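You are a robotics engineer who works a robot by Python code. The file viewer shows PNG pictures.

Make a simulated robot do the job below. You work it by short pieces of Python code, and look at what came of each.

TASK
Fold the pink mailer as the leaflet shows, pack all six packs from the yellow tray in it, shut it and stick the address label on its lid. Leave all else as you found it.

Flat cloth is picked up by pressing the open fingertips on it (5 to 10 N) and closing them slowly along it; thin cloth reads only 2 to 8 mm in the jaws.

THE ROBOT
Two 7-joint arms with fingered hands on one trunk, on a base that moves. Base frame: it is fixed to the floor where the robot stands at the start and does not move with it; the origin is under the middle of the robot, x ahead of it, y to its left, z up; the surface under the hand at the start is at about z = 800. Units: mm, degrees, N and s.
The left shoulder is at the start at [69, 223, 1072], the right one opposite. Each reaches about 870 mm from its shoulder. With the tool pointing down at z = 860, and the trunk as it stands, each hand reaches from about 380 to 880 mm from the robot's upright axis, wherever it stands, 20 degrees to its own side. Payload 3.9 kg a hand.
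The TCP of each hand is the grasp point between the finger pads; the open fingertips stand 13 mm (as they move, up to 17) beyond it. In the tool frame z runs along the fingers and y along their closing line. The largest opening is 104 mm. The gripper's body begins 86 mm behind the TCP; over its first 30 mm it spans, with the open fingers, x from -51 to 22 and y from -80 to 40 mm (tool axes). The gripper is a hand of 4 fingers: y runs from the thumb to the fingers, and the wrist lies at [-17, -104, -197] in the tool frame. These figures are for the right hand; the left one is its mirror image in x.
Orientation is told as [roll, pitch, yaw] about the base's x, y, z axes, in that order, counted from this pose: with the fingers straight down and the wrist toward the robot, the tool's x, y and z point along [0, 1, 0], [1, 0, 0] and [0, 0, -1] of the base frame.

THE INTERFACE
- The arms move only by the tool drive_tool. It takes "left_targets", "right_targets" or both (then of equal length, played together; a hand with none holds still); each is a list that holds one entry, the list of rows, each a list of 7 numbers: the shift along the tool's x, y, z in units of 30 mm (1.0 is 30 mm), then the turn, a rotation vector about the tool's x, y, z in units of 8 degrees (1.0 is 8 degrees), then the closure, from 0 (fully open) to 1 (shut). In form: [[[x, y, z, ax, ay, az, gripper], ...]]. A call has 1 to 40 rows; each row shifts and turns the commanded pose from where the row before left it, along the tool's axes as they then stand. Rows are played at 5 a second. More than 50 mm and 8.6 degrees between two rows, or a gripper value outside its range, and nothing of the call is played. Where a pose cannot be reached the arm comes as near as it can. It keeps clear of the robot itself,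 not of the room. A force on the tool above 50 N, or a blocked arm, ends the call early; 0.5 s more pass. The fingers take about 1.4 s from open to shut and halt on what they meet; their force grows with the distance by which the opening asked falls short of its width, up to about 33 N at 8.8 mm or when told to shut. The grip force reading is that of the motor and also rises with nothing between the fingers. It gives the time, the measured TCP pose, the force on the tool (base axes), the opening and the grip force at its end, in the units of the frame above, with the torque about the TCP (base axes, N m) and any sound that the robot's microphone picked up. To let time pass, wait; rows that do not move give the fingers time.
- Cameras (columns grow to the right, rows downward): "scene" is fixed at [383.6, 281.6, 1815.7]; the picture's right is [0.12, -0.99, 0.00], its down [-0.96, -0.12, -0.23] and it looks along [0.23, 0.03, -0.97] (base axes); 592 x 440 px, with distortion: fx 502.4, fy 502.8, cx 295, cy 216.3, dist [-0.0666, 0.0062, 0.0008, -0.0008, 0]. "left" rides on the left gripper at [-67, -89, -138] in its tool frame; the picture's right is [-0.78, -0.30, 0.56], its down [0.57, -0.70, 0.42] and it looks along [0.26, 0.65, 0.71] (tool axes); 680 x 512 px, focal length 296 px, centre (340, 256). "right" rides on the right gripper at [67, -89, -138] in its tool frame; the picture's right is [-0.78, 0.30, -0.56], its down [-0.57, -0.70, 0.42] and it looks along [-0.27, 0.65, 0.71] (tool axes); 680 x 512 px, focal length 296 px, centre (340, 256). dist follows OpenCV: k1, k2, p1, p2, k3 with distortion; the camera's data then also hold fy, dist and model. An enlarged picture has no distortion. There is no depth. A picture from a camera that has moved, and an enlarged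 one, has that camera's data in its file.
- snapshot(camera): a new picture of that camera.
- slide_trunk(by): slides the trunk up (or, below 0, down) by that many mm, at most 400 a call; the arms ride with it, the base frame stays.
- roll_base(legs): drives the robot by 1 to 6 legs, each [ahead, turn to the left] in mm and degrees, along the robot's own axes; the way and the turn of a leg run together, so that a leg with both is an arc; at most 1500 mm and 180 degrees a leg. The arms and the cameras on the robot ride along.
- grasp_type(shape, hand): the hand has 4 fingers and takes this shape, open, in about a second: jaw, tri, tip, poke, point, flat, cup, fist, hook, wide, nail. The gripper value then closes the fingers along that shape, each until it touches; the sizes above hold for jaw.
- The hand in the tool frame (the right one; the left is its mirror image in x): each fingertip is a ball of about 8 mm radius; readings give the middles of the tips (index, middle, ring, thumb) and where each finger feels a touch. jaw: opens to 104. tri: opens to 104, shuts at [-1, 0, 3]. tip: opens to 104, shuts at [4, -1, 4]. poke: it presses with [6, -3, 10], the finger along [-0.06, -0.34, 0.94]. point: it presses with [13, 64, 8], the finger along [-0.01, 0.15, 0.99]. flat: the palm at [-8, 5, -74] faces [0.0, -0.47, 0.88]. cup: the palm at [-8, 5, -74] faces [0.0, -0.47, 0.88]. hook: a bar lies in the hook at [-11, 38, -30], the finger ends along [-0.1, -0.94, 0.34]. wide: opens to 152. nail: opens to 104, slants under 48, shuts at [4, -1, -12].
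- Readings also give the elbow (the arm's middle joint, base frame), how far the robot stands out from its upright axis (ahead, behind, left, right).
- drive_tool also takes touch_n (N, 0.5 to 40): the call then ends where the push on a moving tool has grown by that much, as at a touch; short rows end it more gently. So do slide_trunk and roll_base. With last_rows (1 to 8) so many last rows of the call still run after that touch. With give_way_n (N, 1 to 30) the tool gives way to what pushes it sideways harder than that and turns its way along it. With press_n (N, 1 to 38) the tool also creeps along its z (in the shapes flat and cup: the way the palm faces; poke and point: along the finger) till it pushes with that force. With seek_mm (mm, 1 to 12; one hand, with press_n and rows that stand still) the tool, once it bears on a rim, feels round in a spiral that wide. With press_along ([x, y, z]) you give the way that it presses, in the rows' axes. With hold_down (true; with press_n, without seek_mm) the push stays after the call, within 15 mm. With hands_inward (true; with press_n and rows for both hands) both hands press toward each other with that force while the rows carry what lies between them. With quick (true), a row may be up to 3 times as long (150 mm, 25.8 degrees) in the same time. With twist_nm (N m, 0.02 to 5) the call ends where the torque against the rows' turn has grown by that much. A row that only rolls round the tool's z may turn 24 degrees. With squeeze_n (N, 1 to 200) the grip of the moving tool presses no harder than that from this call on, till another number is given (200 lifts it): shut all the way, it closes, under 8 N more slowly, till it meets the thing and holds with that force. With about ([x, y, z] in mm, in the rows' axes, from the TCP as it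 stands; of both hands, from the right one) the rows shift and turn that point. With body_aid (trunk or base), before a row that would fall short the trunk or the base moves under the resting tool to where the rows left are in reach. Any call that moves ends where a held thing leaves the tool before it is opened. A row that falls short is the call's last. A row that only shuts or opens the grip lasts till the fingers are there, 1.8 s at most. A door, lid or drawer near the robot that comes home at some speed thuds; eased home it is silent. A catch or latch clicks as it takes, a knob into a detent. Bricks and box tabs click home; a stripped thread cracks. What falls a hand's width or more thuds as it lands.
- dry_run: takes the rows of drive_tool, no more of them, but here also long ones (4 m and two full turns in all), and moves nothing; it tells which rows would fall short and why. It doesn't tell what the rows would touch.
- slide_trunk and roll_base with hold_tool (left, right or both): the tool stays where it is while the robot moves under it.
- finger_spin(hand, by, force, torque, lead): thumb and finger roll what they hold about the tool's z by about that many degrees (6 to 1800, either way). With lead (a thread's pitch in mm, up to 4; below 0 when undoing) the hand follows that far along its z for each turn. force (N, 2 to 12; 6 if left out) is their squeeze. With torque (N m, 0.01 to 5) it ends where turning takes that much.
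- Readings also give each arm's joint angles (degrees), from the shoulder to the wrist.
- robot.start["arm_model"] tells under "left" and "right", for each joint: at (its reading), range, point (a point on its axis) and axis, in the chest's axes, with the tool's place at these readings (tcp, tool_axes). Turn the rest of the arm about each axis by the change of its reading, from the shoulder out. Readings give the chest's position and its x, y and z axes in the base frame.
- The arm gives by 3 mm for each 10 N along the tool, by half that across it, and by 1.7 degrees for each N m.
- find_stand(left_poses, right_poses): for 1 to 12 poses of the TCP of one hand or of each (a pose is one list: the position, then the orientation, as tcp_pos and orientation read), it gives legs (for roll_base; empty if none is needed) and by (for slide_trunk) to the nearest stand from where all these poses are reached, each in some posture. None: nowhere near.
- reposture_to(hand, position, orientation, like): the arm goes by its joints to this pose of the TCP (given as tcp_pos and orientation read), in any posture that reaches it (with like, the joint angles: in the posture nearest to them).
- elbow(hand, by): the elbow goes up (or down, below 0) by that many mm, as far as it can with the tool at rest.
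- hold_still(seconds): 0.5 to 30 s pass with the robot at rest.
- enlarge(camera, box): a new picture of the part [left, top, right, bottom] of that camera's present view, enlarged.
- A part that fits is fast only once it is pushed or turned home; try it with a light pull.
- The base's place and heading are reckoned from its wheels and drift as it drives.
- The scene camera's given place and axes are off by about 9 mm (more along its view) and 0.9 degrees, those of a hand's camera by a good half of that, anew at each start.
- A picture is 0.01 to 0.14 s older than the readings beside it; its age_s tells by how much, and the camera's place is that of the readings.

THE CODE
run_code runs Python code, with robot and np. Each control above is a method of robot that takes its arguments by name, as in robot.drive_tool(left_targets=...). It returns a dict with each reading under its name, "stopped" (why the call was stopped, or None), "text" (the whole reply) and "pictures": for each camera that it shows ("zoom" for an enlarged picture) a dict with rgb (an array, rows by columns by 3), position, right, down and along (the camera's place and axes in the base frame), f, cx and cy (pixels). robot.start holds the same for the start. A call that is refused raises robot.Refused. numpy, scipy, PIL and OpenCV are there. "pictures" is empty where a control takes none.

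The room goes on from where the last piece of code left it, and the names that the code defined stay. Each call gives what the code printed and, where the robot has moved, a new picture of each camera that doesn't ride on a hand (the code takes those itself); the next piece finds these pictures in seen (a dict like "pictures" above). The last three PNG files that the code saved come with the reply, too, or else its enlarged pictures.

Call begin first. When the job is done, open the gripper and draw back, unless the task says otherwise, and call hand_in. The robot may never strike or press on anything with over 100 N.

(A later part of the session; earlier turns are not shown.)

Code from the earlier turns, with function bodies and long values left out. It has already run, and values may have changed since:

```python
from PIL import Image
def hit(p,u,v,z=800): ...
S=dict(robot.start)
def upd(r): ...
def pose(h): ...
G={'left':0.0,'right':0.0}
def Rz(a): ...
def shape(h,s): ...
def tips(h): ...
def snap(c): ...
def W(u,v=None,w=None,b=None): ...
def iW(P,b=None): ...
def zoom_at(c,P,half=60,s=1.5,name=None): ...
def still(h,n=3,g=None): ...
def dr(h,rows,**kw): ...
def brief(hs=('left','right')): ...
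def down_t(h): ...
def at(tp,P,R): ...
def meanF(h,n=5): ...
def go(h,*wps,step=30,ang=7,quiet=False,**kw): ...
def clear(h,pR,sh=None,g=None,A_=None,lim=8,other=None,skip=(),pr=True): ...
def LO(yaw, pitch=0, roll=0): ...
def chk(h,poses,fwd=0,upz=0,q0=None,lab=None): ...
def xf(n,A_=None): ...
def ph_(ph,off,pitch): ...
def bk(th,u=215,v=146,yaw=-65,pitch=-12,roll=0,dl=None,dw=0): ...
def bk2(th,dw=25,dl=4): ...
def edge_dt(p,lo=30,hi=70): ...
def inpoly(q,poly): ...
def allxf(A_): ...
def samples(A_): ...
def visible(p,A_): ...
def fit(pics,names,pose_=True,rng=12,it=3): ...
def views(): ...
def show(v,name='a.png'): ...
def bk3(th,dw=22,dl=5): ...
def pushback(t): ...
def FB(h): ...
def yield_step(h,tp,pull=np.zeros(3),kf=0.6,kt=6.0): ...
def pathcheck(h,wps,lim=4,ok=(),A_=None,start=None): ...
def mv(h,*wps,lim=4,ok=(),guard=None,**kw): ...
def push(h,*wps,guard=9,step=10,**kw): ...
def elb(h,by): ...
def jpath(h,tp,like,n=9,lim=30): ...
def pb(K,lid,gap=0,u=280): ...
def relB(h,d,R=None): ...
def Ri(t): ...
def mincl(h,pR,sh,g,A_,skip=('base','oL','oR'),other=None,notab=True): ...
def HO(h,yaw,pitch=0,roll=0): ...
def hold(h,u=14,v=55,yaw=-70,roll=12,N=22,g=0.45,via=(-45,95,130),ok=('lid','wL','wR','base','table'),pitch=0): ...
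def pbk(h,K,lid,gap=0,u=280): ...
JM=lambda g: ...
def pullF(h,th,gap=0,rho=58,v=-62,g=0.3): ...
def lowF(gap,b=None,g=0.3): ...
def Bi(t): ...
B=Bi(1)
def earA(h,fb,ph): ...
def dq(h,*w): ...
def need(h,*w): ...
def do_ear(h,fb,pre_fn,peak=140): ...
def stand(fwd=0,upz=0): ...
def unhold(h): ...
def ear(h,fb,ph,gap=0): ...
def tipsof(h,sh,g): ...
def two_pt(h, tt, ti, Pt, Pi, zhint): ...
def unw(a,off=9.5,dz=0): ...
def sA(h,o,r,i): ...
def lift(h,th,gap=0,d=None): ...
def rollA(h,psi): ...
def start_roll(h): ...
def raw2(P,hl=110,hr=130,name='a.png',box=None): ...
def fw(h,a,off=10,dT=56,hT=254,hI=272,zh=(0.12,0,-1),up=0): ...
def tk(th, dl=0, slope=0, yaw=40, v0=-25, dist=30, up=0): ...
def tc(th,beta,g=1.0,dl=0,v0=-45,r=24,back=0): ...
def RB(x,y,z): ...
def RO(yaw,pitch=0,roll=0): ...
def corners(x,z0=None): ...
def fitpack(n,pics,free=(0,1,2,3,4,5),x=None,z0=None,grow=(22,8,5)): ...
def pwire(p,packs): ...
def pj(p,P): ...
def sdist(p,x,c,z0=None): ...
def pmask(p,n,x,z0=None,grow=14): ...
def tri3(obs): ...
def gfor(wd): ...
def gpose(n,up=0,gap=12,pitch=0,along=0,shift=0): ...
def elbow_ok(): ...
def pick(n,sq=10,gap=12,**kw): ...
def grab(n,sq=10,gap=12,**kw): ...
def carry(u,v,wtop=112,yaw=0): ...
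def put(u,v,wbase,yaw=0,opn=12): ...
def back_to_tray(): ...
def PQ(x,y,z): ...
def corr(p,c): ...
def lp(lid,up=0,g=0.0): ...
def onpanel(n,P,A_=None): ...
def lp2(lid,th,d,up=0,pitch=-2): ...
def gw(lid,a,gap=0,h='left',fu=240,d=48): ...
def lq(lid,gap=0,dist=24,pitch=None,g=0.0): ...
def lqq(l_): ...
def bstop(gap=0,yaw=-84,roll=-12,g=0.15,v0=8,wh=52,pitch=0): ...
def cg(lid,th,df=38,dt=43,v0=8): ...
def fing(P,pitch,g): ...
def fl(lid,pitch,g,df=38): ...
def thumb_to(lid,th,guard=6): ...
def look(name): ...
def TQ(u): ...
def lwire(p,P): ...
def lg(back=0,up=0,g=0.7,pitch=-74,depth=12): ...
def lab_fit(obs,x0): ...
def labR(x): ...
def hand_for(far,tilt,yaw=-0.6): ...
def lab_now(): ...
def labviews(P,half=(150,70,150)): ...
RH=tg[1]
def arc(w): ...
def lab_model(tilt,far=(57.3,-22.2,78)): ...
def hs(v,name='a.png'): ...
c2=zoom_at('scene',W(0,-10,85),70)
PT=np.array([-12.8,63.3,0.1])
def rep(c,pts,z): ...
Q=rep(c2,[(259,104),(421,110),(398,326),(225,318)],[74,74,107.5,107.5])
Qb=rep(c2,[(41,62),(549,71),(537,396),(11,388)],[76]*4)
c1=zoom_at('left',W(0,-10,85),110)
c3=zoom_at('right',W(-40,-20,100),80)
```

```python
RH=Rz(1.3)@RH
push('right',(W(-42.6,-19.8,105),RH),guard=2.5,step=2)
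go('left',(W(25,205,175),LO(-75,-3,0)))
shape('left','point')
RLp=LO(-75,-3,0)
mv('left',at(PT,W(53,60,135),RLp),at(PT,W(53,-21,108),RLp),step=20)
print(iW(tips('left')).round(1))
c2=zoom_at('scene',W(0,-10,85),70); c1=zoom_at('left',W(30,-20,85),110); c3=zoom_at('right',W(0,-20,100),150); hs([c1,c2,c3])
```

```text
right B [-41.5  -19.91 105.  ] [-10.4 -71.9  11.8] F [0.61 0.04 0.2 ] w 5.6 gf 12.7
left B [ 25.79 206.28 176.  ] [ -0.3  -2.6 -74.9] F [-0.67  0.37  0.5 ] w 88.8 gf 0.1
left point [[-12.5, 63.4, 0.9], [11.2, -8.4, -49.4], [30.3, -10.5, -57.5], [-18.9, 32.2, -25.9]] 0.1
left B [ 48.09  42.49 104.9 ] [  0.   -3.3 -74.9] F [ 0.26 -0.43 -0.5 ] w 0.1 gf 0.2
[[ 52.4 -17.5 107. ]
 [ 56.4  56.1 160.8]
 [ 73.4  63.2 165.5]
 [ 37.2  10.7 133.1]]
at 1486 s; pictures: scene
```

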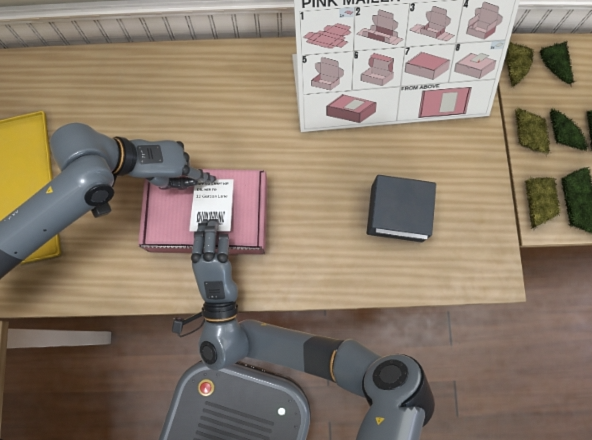

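View /workdir/runs/start0/a.png

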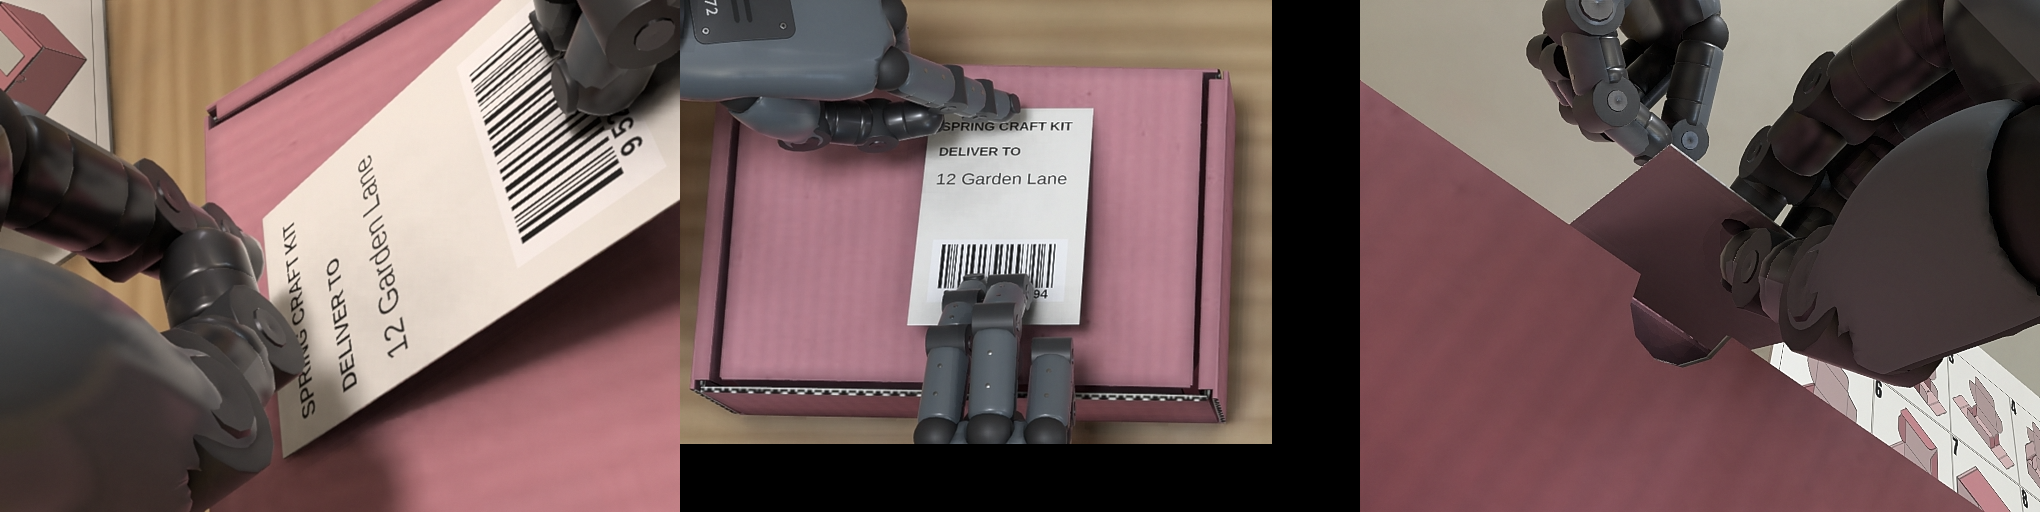

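```python
push('left',at(PT,W(52.5,-21,92),RLp),guard=2.5,step=6)
print(iW(tips('left'))[0].round(1),meanF('left').round(2))
r=dr('left',still('left',12),press_n=2,press_along=[float(x) for x in down_t('left')],hold_down=True)
print(r['text'][:900]); print(iW(tips('left'))[0].round(1))
c2=zoom_at('scene',W(0,-10,85),70); c1=zoom_at('left',W(10,-20,85),150); c3=zoom_at('right',W(0,-20,100),150); hs([c1,c2,c3])
```

```text
left B [49.62 42.64 88.4 ] [  0.1  -2.7 -74.9] F [-0.57  0.36 -0.2 ] w 0.1 gf 0.1
[ 53.9 -17.3  89.9] [-0.32 -0.04 -0.1 ]
time: 1491.2
left_tcp_pos: [628.4, 519.5, 882.6]
left_orientation: [0.1, -2.9, -69.4]
left_ft_force: [0.0, 0.5, 1.6]
left_mean force: [0.13, -0.06, 0.54]
left_still pressing with: 2
left_torque: [-0.11, -0.02, 0.01]
left_width: 0.1
left_finger_force: 0.1
left_shape: point
left_fingertips: [[-12.7, 62.8, 0.8], [11.6, -7.7, -56.4], [29.8, -9.9, -61.3], [-18.8, 29.4, -26.6]]
left_touch: [[-14.9, 63.6, 6.0], -, -, -]
left_joint angles: [29.1, 58.0, -30.4, 104.8, 80.7, -60.2, -25.1]
left_elbow: [306.7, 828.1, 1057.9]
right_tcp_pos: [545.2, 446.1, 904.9]
right_orientation: [-10.4, -71.9, 17.5]
right_ft_force: [-1.0, -0.2, 0.6]
right_mean force: [-0.07, 0.06, 0.22]
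right_torque: [0.04, -0.01, -0.01]
right_width: 0.7
right_finger_force: 11.9
right_shape: tri
right_fingertips: [[7.5, 7.2, 4.1], [-10.6, 7.1, 2.9], [-30.1, -5.5, -63.6], [1.7, -4.7, 1.8]]
right_touch: [[7.6, 1.3, 4.1], [-10.6, 0.9, 
[ 52.5 -18.8  85. ]
at 1491 s; pictures: scene
```

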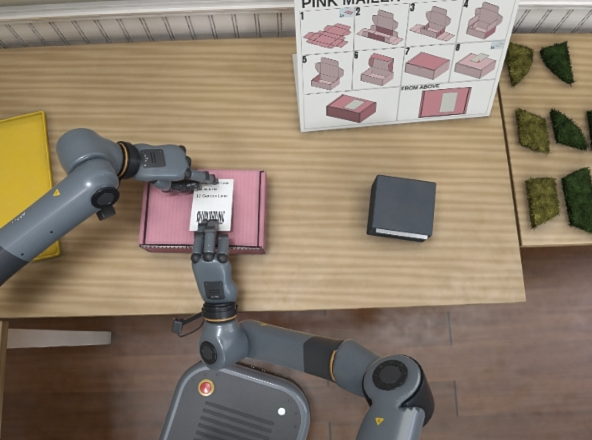

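View /workdir/runs/start0/a.png

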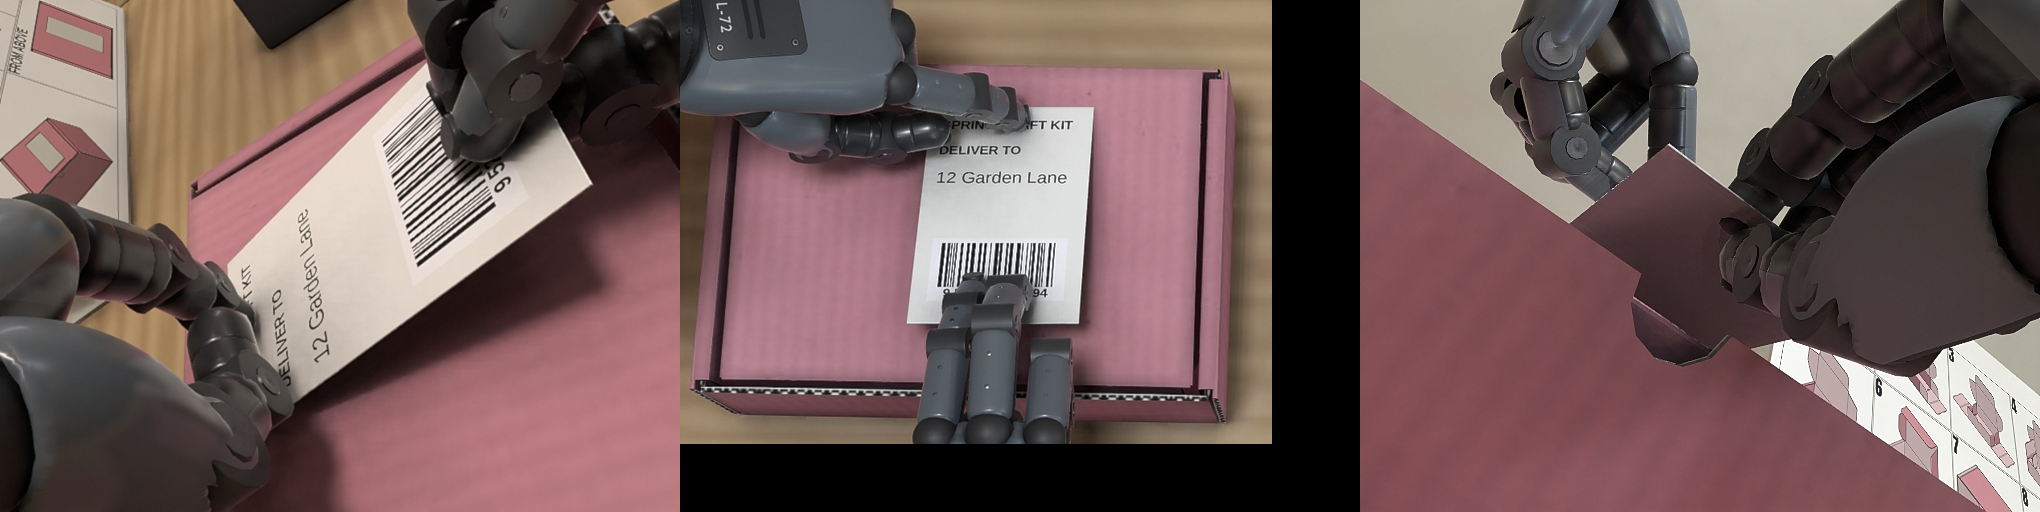

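```python
r=dr('right',still('right',4,g=0.9),squeeze_n=200); print(r['stopped'],S['right_width'],G, S['right_touch'],S['left_touch'],S.get('left_still pressing with'))
brief()
push('right',(W(-52,-19.8,105.5),RH),guard=2.5,step=3)
c2=zoom_at('scene',W(0,-10,85),70); c1=zoom_at('left',W(-10,-20,85),170); c3=zoom_at('right',W(0,-20,100),150); hs([c1,c2,c3])
```

```text
None 8.4 {'left': 0.0, 'right': 0.9} [[7.6, 1.3, 4.1], [-10.6, 0.9, 2.7], None, [0.0, 0.7, 0.7]] [[-15.5, 64.4, 6.3], None, None, None] 2
left B [48.42 44.87 82.1 ] [  0.1  -3.1 -74.8] F [-0.57  0.36  1.7 ] w 96.0 gf 0.1
right B [-41.51 -20.01 104.9 ] [-10.5 -71.9  12. ] F [-0.06  0.41 -0.2 ] w 8.4 gf 0.0
right B [-51.09 -19.39 105.4 ] [-11.9 -71.8  13.5] F [-0.6   1.06 -0.9 ] w 8.4 gf 0.1
at 1494 s; pictures: scene
```

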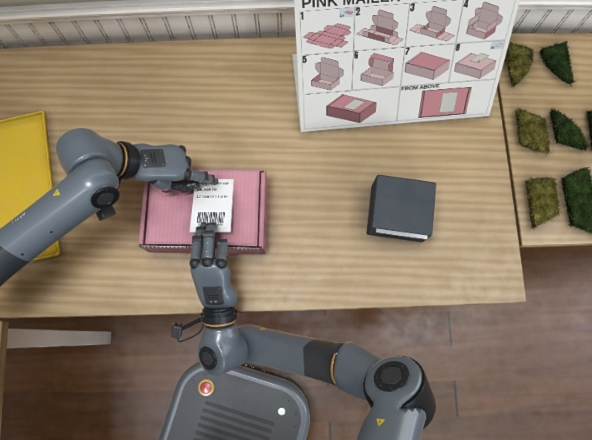

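View /workdir/runs/start0/a.png

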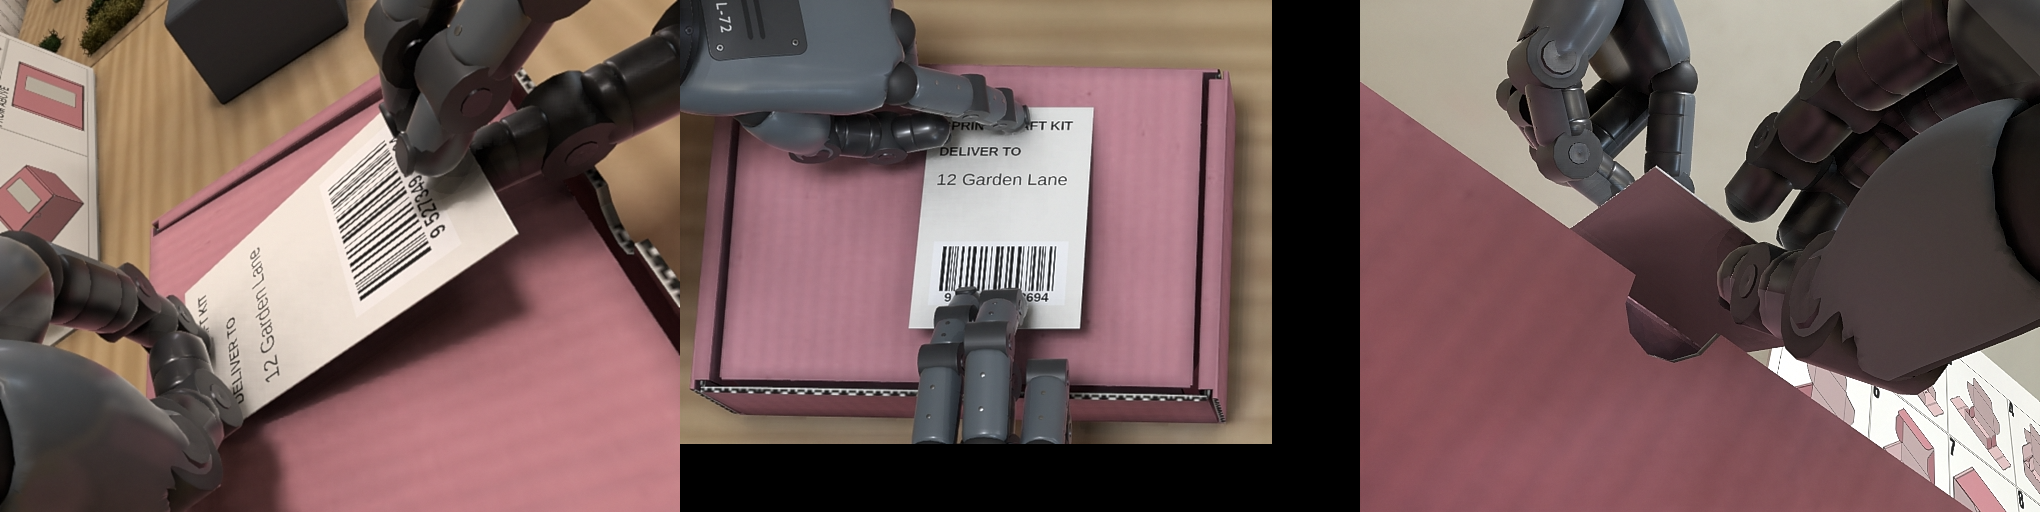

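```python
r=push('right',(W(-68,-19.8,105.5),RH),guard=2.5,step=2.5)
print([l for l in r['text'].split('\n') if 'heard' in l])
c2=zoom_at('scene',W(0,-10,85),70); c1=zoom_at('left',W(-10,-20,85),170); c3=zoom_at('right',W(0,-20,100),150); hs([c1,c2,c3]); brief(); print(iW(tips('left'))[0].round(1))
```

```text
right B [-68.86 -19.19 104.9 ] [-11.9 -72.2  13.2] F [ 0.18 -0.22 -0.5 ] w 9.8 gf 0.2
[]
left B [48.38 44.37 81.  ] [  0.1  -2.9 -75. ] F [-1.36  0.43  1.4 ] w 95.6 gf 0.0
right B [-68.86 -19.19 104.9 ] [-11.9 -72.2  13.2] F [ 0.18 -0.22 -0.5 ] w 9.8 gf 0.2
[ 52.4 -19.5  83.4]
at 1496 s; pictures: scene
```

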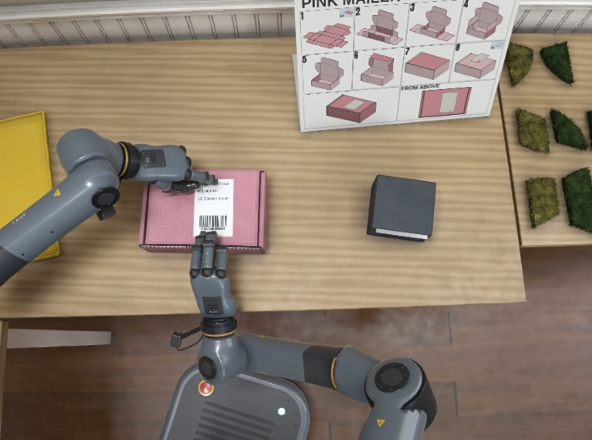

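View /workdir/runs/start0/a.png

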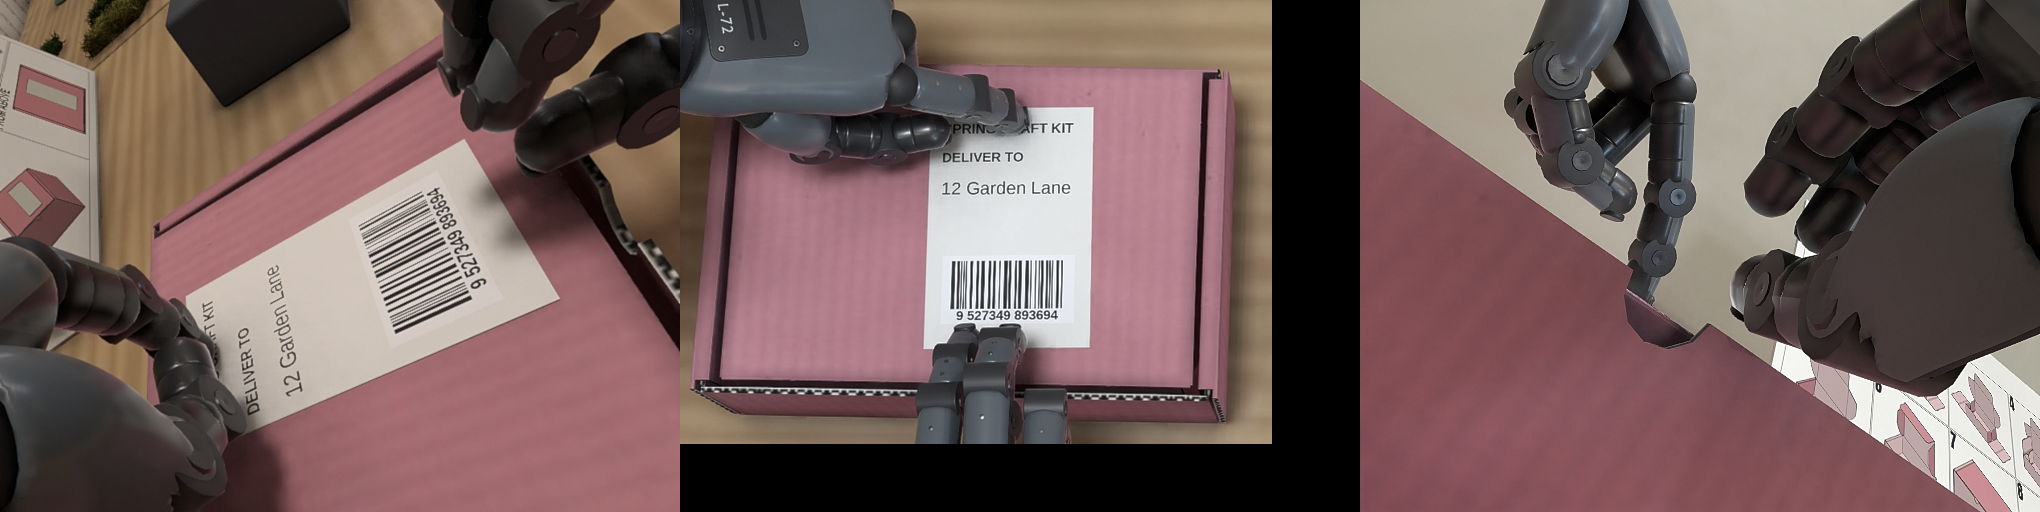

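```python
go('right',(W(-72,-20,135),RH),(W(-110,-90,185),LO(0,-65,0)),step=15)
c2=zoom_at('scene',W(0,-10,85),70)
Q=rep(c2,[(414,107),(409,348),(243,348)],[75.5,73,73])
print('yaw near',np.degrees(np.arctan2(Q[1,0]-Q[2,0],Q[2,1]-Q[1,1])).round(1),'side',np.degrees(np.arctan2(Q[0,1]-Q[1,1],Q[0,0]-Q[1,0])).round(1),'centre',((Q[0]+Q[2])/2).round(1))
c3=zoom_at('right',W(0,0,70),200); hs([c2,c3])
```

```text
right B [-111.44  -90.03  185.9 ] [  0.4 -64.9  -0.4] F [ 0.65 -0.56  0.9 ] w 10.3 gf 0.0
[[59.6, -58.4, 75.5], [-54.8, -59.9, 73.0], [-55.2, 15.8, 73.0]]
yaw near 0.3 side 0.7 centre [  2.2 -21.3  74.2]
at 1499 s; pictures: scene, a.png
```

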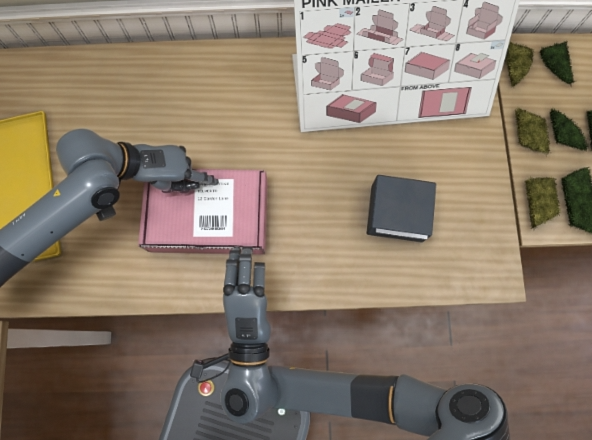

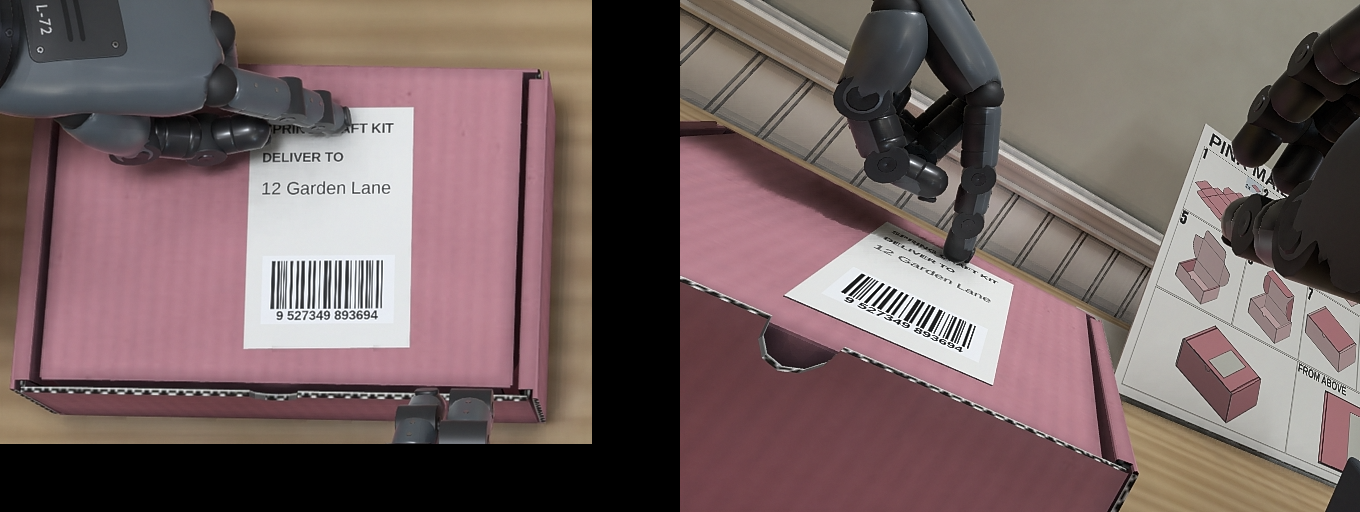

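View /workdir/runs/start0/a.png

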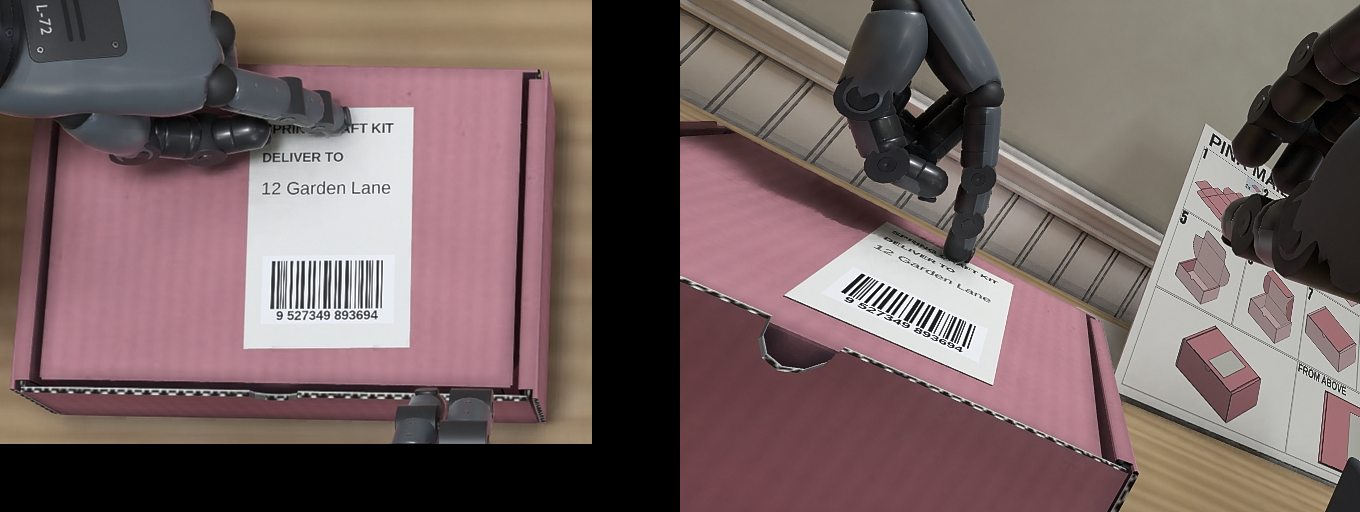

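```python
def heard(r): return [l for l in r['text'].split('\n') if 'heard' in l]
def lift(dz=10):
    p,R=pose('left'); go('left',(p+[0,0,dz],R),quiet=True)
def dab(u,v,F=6,n=9):
    tp=np.array(S['left_fingertips'][0])
    go('left',at(PT,W(u,v,93),RLp),quiet=True,step=20)
    go('left',at(PT,W(u,v-1.5,86.5),RLp),quiet=True,step=7)
    r=dr('left',still('left',n),press_n=F,press_along=down_t('left'))
    print((u,v),'tip',iW(tips('left'))[0].round(1),'F',np.round(r['left_ft_force'],1),r['stopped'],heard(r))
    lift(11)
r=dr('left',still('left',8),press_n=6,press_along=down_t('left')); print(r['left_ft_force'],iW(tips('left'))[0].round(1),heard(r))
lift(11)
for u in (25,2,-21,-44): dab(u,-21.3)
c2=zoom_at('scene',W(0,-10,85),70); c3=zoom_at('right',W(0,0,70),200); hs([c2,c3])
```

```text
[-0.6, 0.4, 4.7] [ 53.1 -21.   82.7] []
(25, -21.3) tip [ 25.5 -21.2  84.1] F [-0.8  1.9  7.2] None []
(2, -21.3) tip [  2.  -21.7  82.3] F [-0.3 -0.4  4.8] None []
(-21, -21.3) tip [-19.7 -23.   81.1] F [-1.8  0.9  6.4] None []
(-44, -21.3) tip [-46.3 -23.1  79.6] F [-0.9  3.3  4.6] None []
at 1518 s; pictures: scene, a.png
```

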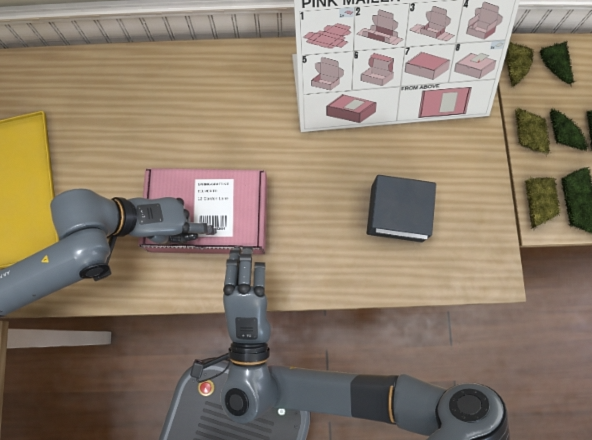

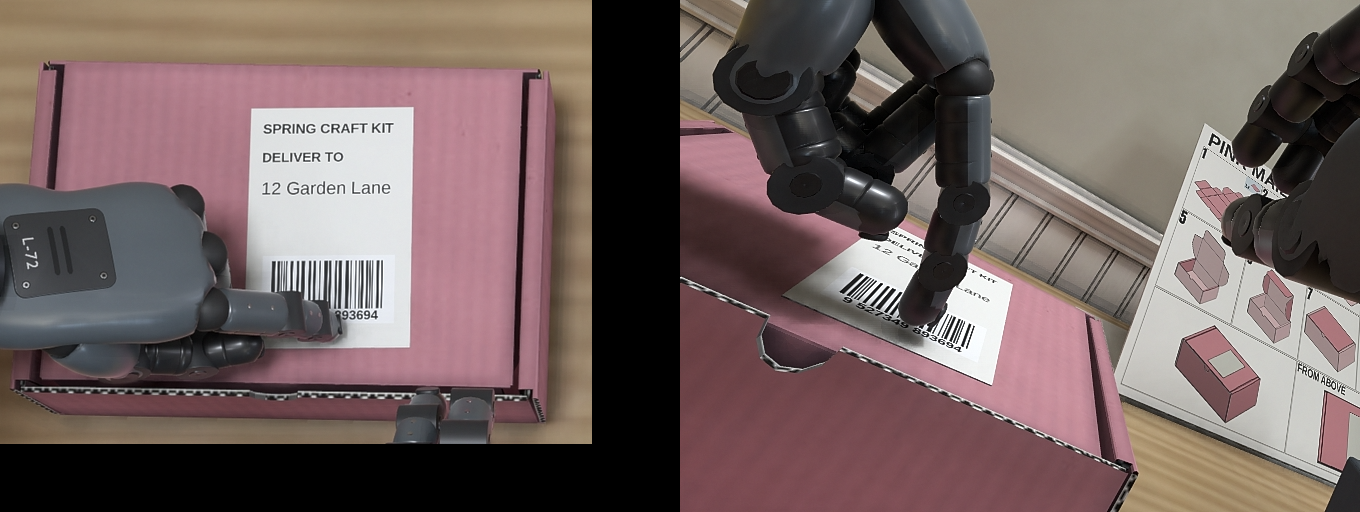

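```python
go('right',(W(-135,-125,195),LO(0,-65,0)))
clear('left',at(PT,W(-46,-51,82),RLp),lim=25,other=True)
for u in (-46,-22,2,26,50): dab(u,8,F=7)
for u in (50,26,2,-22,-46): dab(u,-50,F=7)
c2=zoom_at('scene',W(0,-10,85),70); c3=zoom_at('right',W(0,0,70),200); hs([c2,c3])
```

```text
right B [-134.49 -125.99  195.2 ] [  0.5 -64.9  -0.4] F [-0.7  -1.04 -0.1 ] w 10.3 gf 0.1
   index2/lid:-4 index1/lid:15 index2/tuck:15 thumb2/lid:17 thumb2/tuck:17 thumb2/F:21 thumb1/lid:21 thumb1/tuck:22 thumb1/F:23 index1/tuck:23 middle1/lid:24 index2/F:25
(-46, 8) tip [-46.    6.6  79.6] F [-1.2  0.2  6.7] None []
(-22, 8) tip [-21.4   4.3  79.9] F [0.  0.6 7.3] None []
(2, 8) tip [ 1.1  7.  80.7] F [-0.7  1.4  6.4] None []
(26, 8) tip [24.6  7.3 81.4] F [-0.3  1.3  6.8] None []
(50, 8) tip [50.5  7.3 82. ] F [0.1 1.  7.4] None []
(50, -50) tip [ 49.8 -50.7  82.5] F [-0.2  2.5  7.1] None []
(26, -50) tip [ 26.3 -49.9  82.4] F [-0.5  1.9  6.7] None []
(2, -50) tip [  1.1 -50.7  79.6] F [-0.5  1.3  6.8] None []
(-22, -50) tip [-22.9 -51.5  81.6] F [-1.2  2.5  6.5] None []
(-46, -50) tip [-44.4 -52.6  80.2] F [-1.1  0.6  5.9] None []
at 1562 s; pictures: scene, a.png
```

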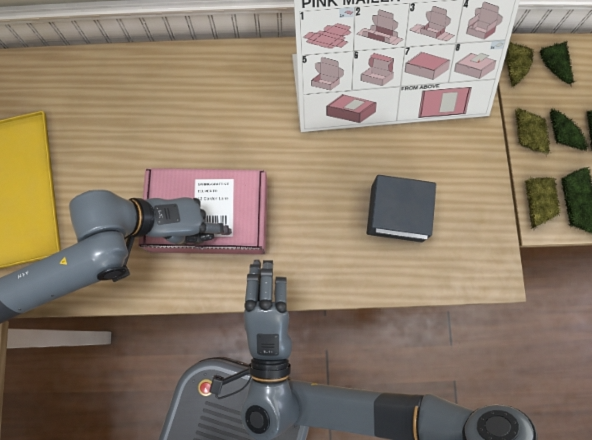

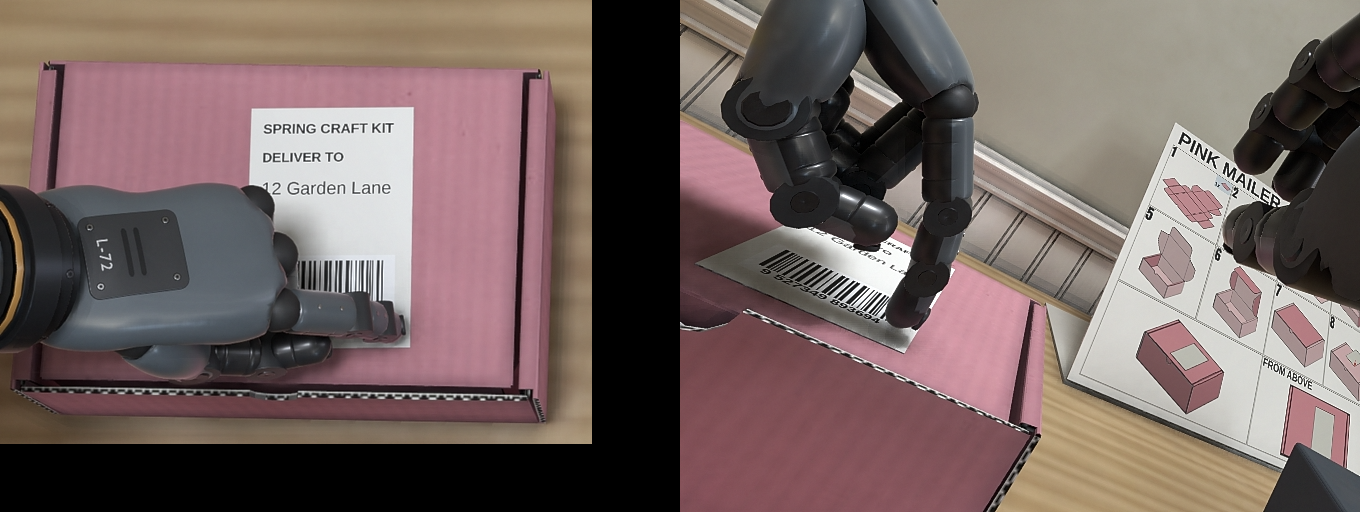

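```python
go('left',at(PT,W(2,-10,95),RLp),quiet=True,step=20)
before=zoom_at('scene',W(0,-10,85),70)
go('left',at(PT,W(2,-12,86),RLp),quiet=True,step=7)
r=dr('left',still('left',12),press_n=2,press_along=down_t('left')); print(r['left_ft_force'],iW(tips('left'))[0].round(1))
d=pose('left')[1].T@(Rz(B['a'])@np.array([0,1.,0]))
rows=[[*(d*0.8/30),0,0,0,G['left']]]*10+still('left',3)
r=dr('left',rows,press_n=2,press_along=down_t('left')); print(r['left_ft_force'],r.get('left_mean force'),iW(tips('left'))[0].round(1),heard(r))
lift(12)
after=zoom_at('scene',W(0,-10,85),70); hs([before,after])
```

```text
[0.6, 0.7, 0.7] [  3.1 -10.7  81.1]
[0.6, -1.5, 2.9] [0.29, -1.56, 2.27] [ 2.7 -3.4 81.5] []
at 1570 s; pictures: scene, a.png
```

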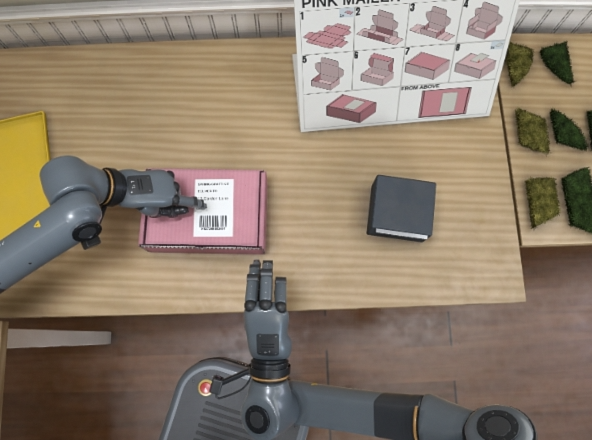

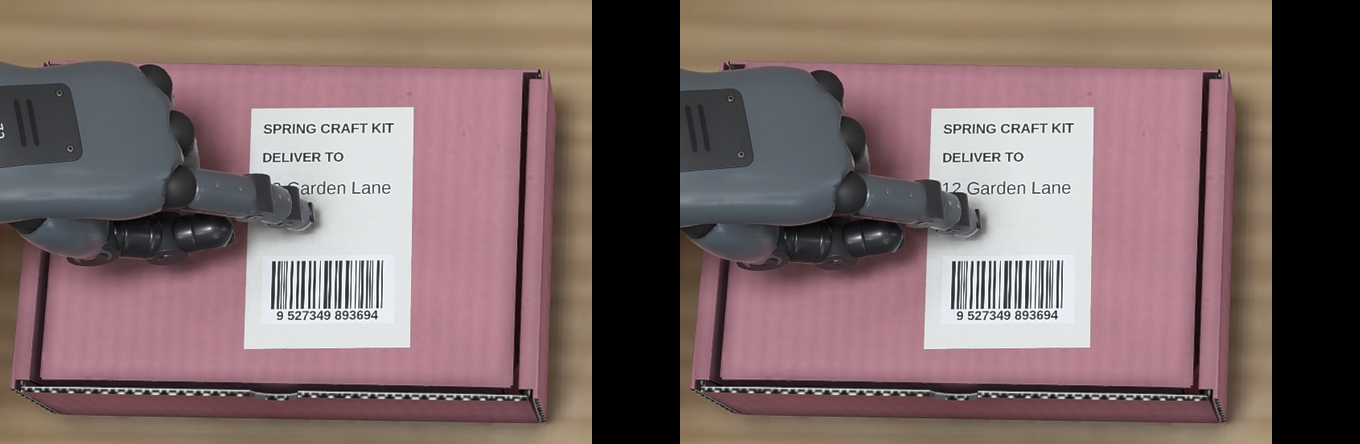

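```python
dab(2,-21,F=11,n=12)
def stroke(u,F=3.5):
    go('left',at(PT,W(u,-52,94),RLp),quiet=True,step=20)
    go('left',at(PT,W(u,-53.5,85.5),RLp),quiet=True,step=7)
    d=pose('left')[1].T@(Rz(B['a'])@np.array([0,1.,0]))
    rows=still('left',7)+[[*(d*3.1/30),0,0,0,G['left']]]*20+still('left',2)
    r=dr('left',rows,press_n=F,press_along=down_t('left')); print(u,r['left_ft_force'],iW(tips('left'))[0].round(1),r['stopped'],heard(r))
    lift(12)
stroke(14); stroke(-10)
after=zoom_at('scene',W(0,-10,85),70); hs([before,after])
```

```text
(2, -21) tip [  3.3 -21.3  81.6] F [-1.6  3.3 10.9] None []
14 [-0.5, -0.4, 4.7] [12.8 10.9 80.7] None []
-10 [-1.1, -0.8, 3.6] [-10.6  13.   81.7] None []
at 1592 s; pictures: scene, a.png
```

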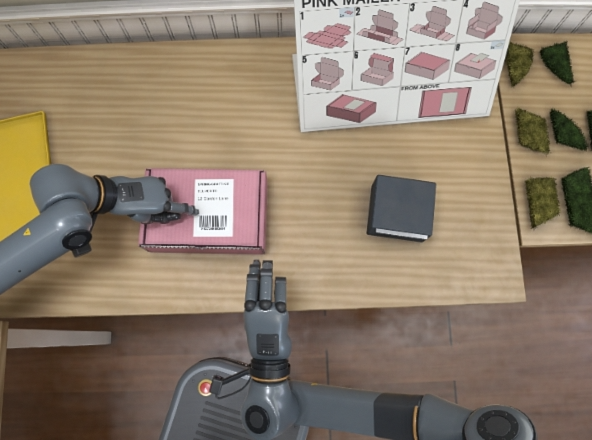

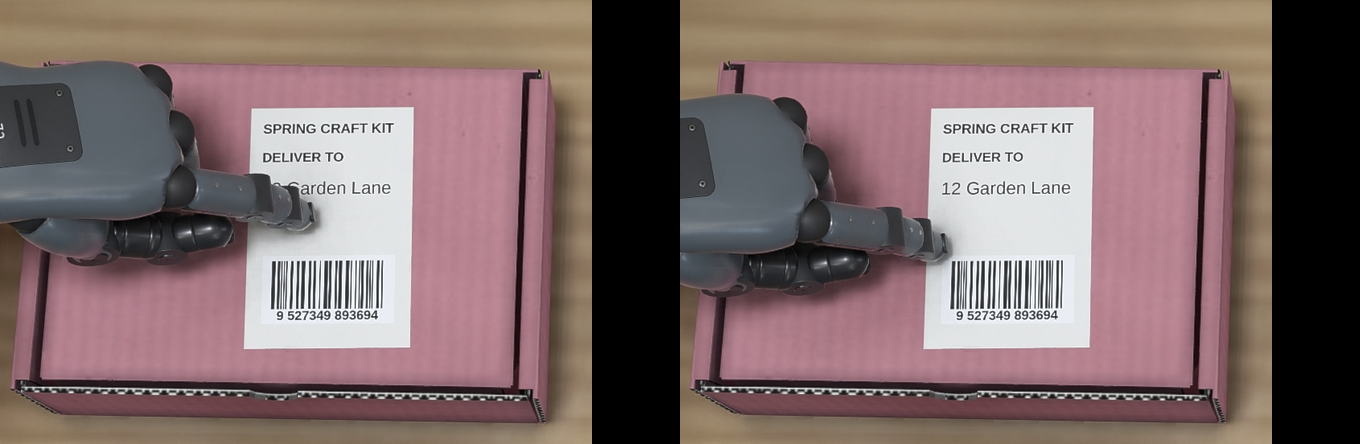

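```python
for u in (-34,-48,38,52): stroke(u,F=4)
go('left',at(PT,W(40,40,150),RLp),(W(19,215,165),LO(-75,-10,0)),step=20)
c2=zoom_at('scene',W(0,0,75),72); c1=zoom_at('left',W(0,0,60),230); c3=zoom_at('right',W(0,0,60),230); hs([c1,c2,c3]); brief()
```

```text
-34 [0.2, -1.9, 3.5] [-34.5   8.4  79.1] None []
-48 [0.3, -0.1, 4.7] [-50.9   8.7  80.5] None []
38 [0.0, -1.9, 3.5] [35.1  6.6 81.8] None []
52 [0.3, -2.1, 3.4] [50.9  9.4 84.2] None []
left B [ 17.8  216.19 164.9 ] [  0.  -10.1 -75.2] F [ 0.1  -0.01 -1.  ] w 95.9 gf 0.1
left B [ 17.8  216.19 164.9 ] [  0.  -10.1 -75.2] F [ 0.1  -0.01 -1.  ] w 95.9 gf 0.1
right B [-135.13 -125.32  196.1 ] [  0.3 -65.   -0.3] F [0.07 0.7  0.7 ] w 10.3 gf 0.1
at 1631 s; pictures: scene
```

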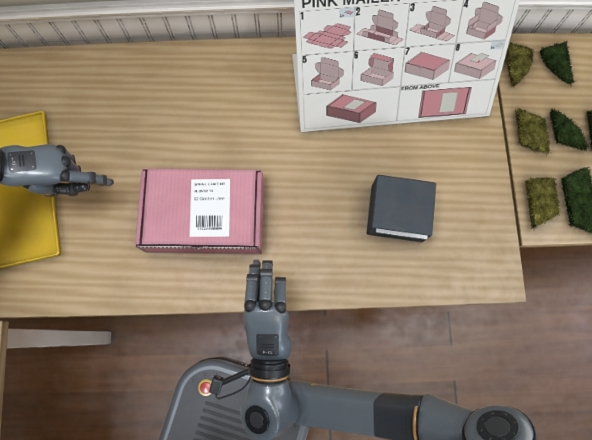

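View /workdir/runs/start0/a.png

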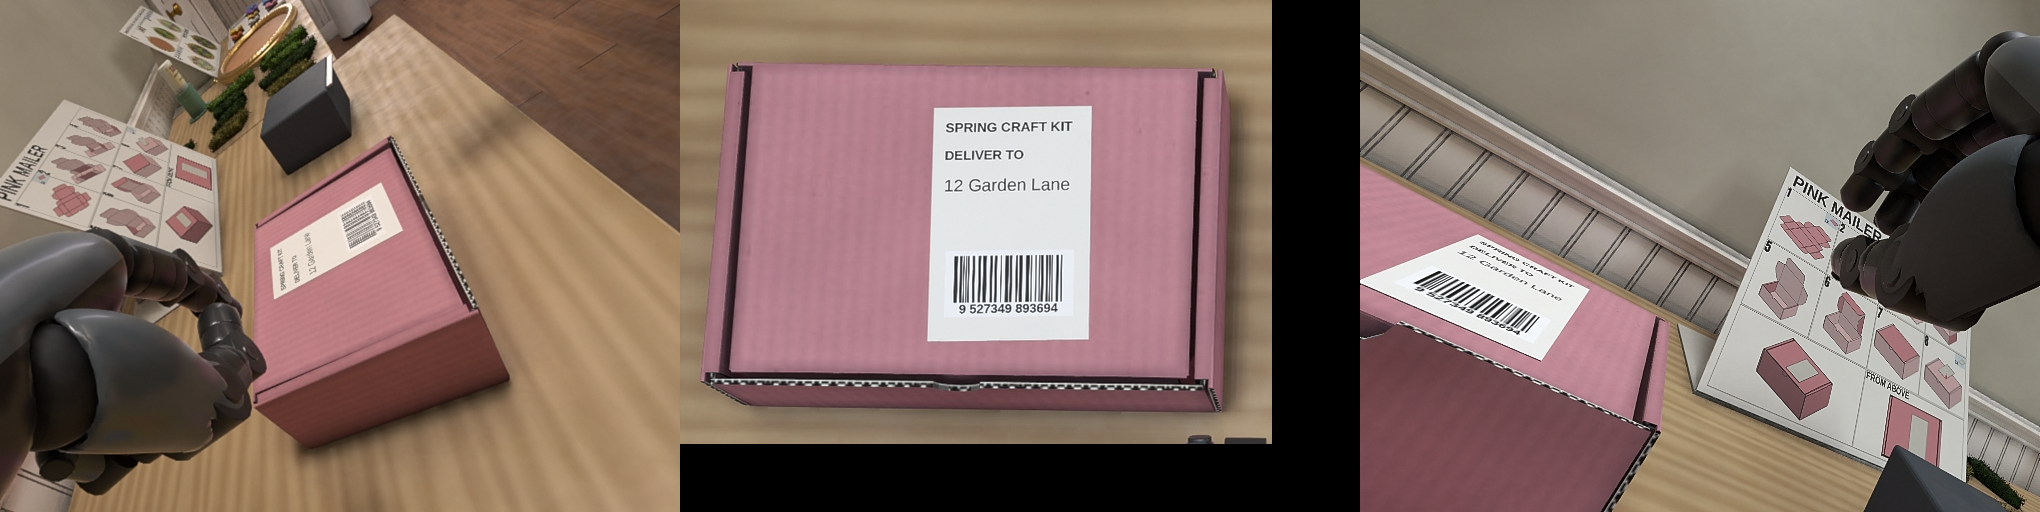

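```python
Qb=rep(c2,[(50,63),(543,70),(530,387),(21,377)],[76]*4); Ql=rep(c2,[(254,107),(412,106),(408,339),(248,341)],[75.5,75.5,73.5,73.5])
print('label rel. box',(Ql.mean(0)-Qb.mean(0)).round(1))
go('left',(W(0,235,230),LO(-70,-10,0)),step=25)
shape('left','jaw')
go('right',(W(-150,-170,250),LO(0,-65,0)),step=25)
shape('right','jaw')
r=upd(robot.hold_still(seconds=8)); print(heard(r)); brief(); print(S['left_elbow'],S['right_elbow'])
p=snap('scene'); c2=zoom_at('scene',W(0,0,75),72)
Image.fromarray(np.hstack([robot.start['pictures']['scene']['rgb'],p['rgb'],c2['rgb'][:440,:592]])).save('a.png')
```

```text
[[80.5, 124.8, 76.0], [78.1, -113.7, 76.0], [-77.3, -111.0, 76.0], [-73.8, 126.1, 76.0]]
[[58.8, 25.0, 75.5], [59.7, -51.0, 75.5], [-54.3, -53.1, 73.5], [-55.6, 21.9, 73.5]]
label rel. box [  0.3 -20.9  -1.5]
left B [  1.22 230.75 232.9 ] [ -0.2 -10.  -69.8] F [ 0.07  0.7  -0.3 ] w 95.9 gf 0.1
left jaw [[-12.8, 58.5, 3.2], [10.7, 52.4, 4.0], [34.2, 54.3, 0.3], [-0.4, -56.9, 2.2]] 94.7
right B [-148.27 -168.87  249.3 ] [  0.4 -64.9  -0.4] F [-0.75  0.57  0.3 ] w 10.3 gf 0.1
right jaw [[11.9, 56.4, 4.7], [-10.8, 56.7, 4.3], [-34.3, 50.9, 2.1], [0.1, -58.6, 1.5]] 94.9
[]
left B [  0.84 230.98 233.1 ] [ -0.2 -10.1 -69.8] F [-0.09  1.11  0.4 ] w 103.9 gf 0.1
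right B [-148.26 -168.77  249.1 ] [  0.3 -65.   -0.4] F [ 0.12  0.19 -0.1 ] w 94.9 gf 0.1
[181.8, 915.6, 1141.8] [198.0, -66.9, 1174.2]
at 1645 s; pictures: scene, a.png
```

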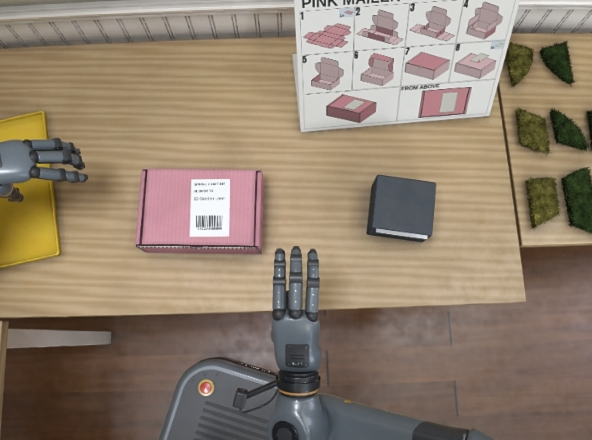

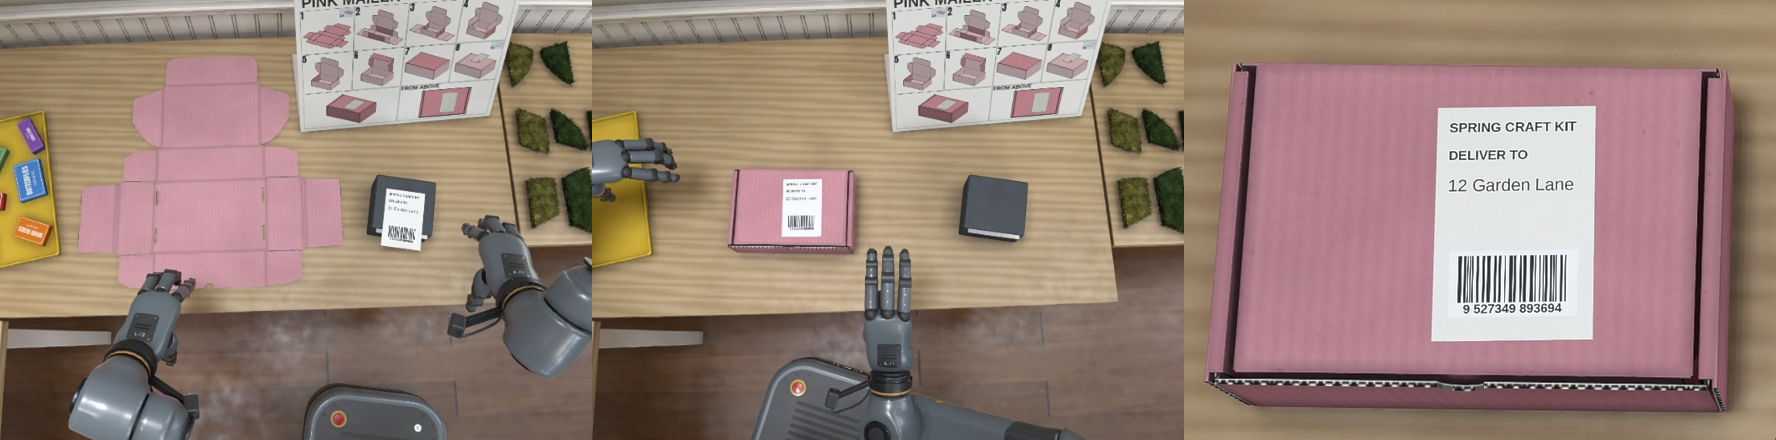

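View /workdir/runs/start0/a.png

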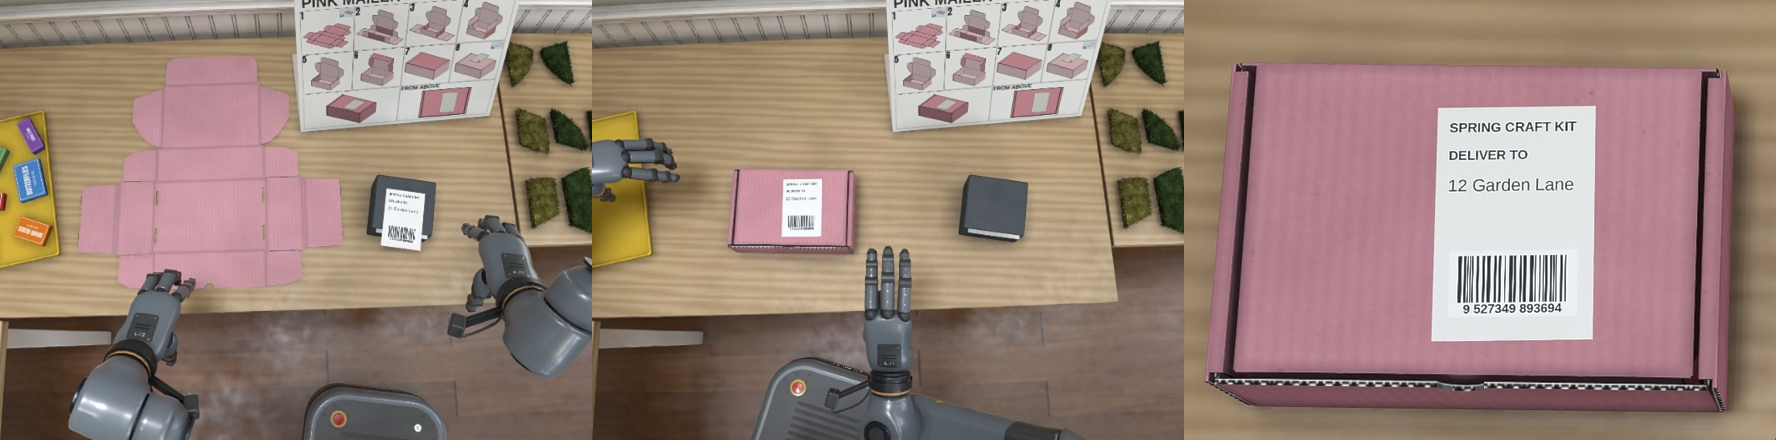

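Request:
hand_in()

```text
Handed in.
```

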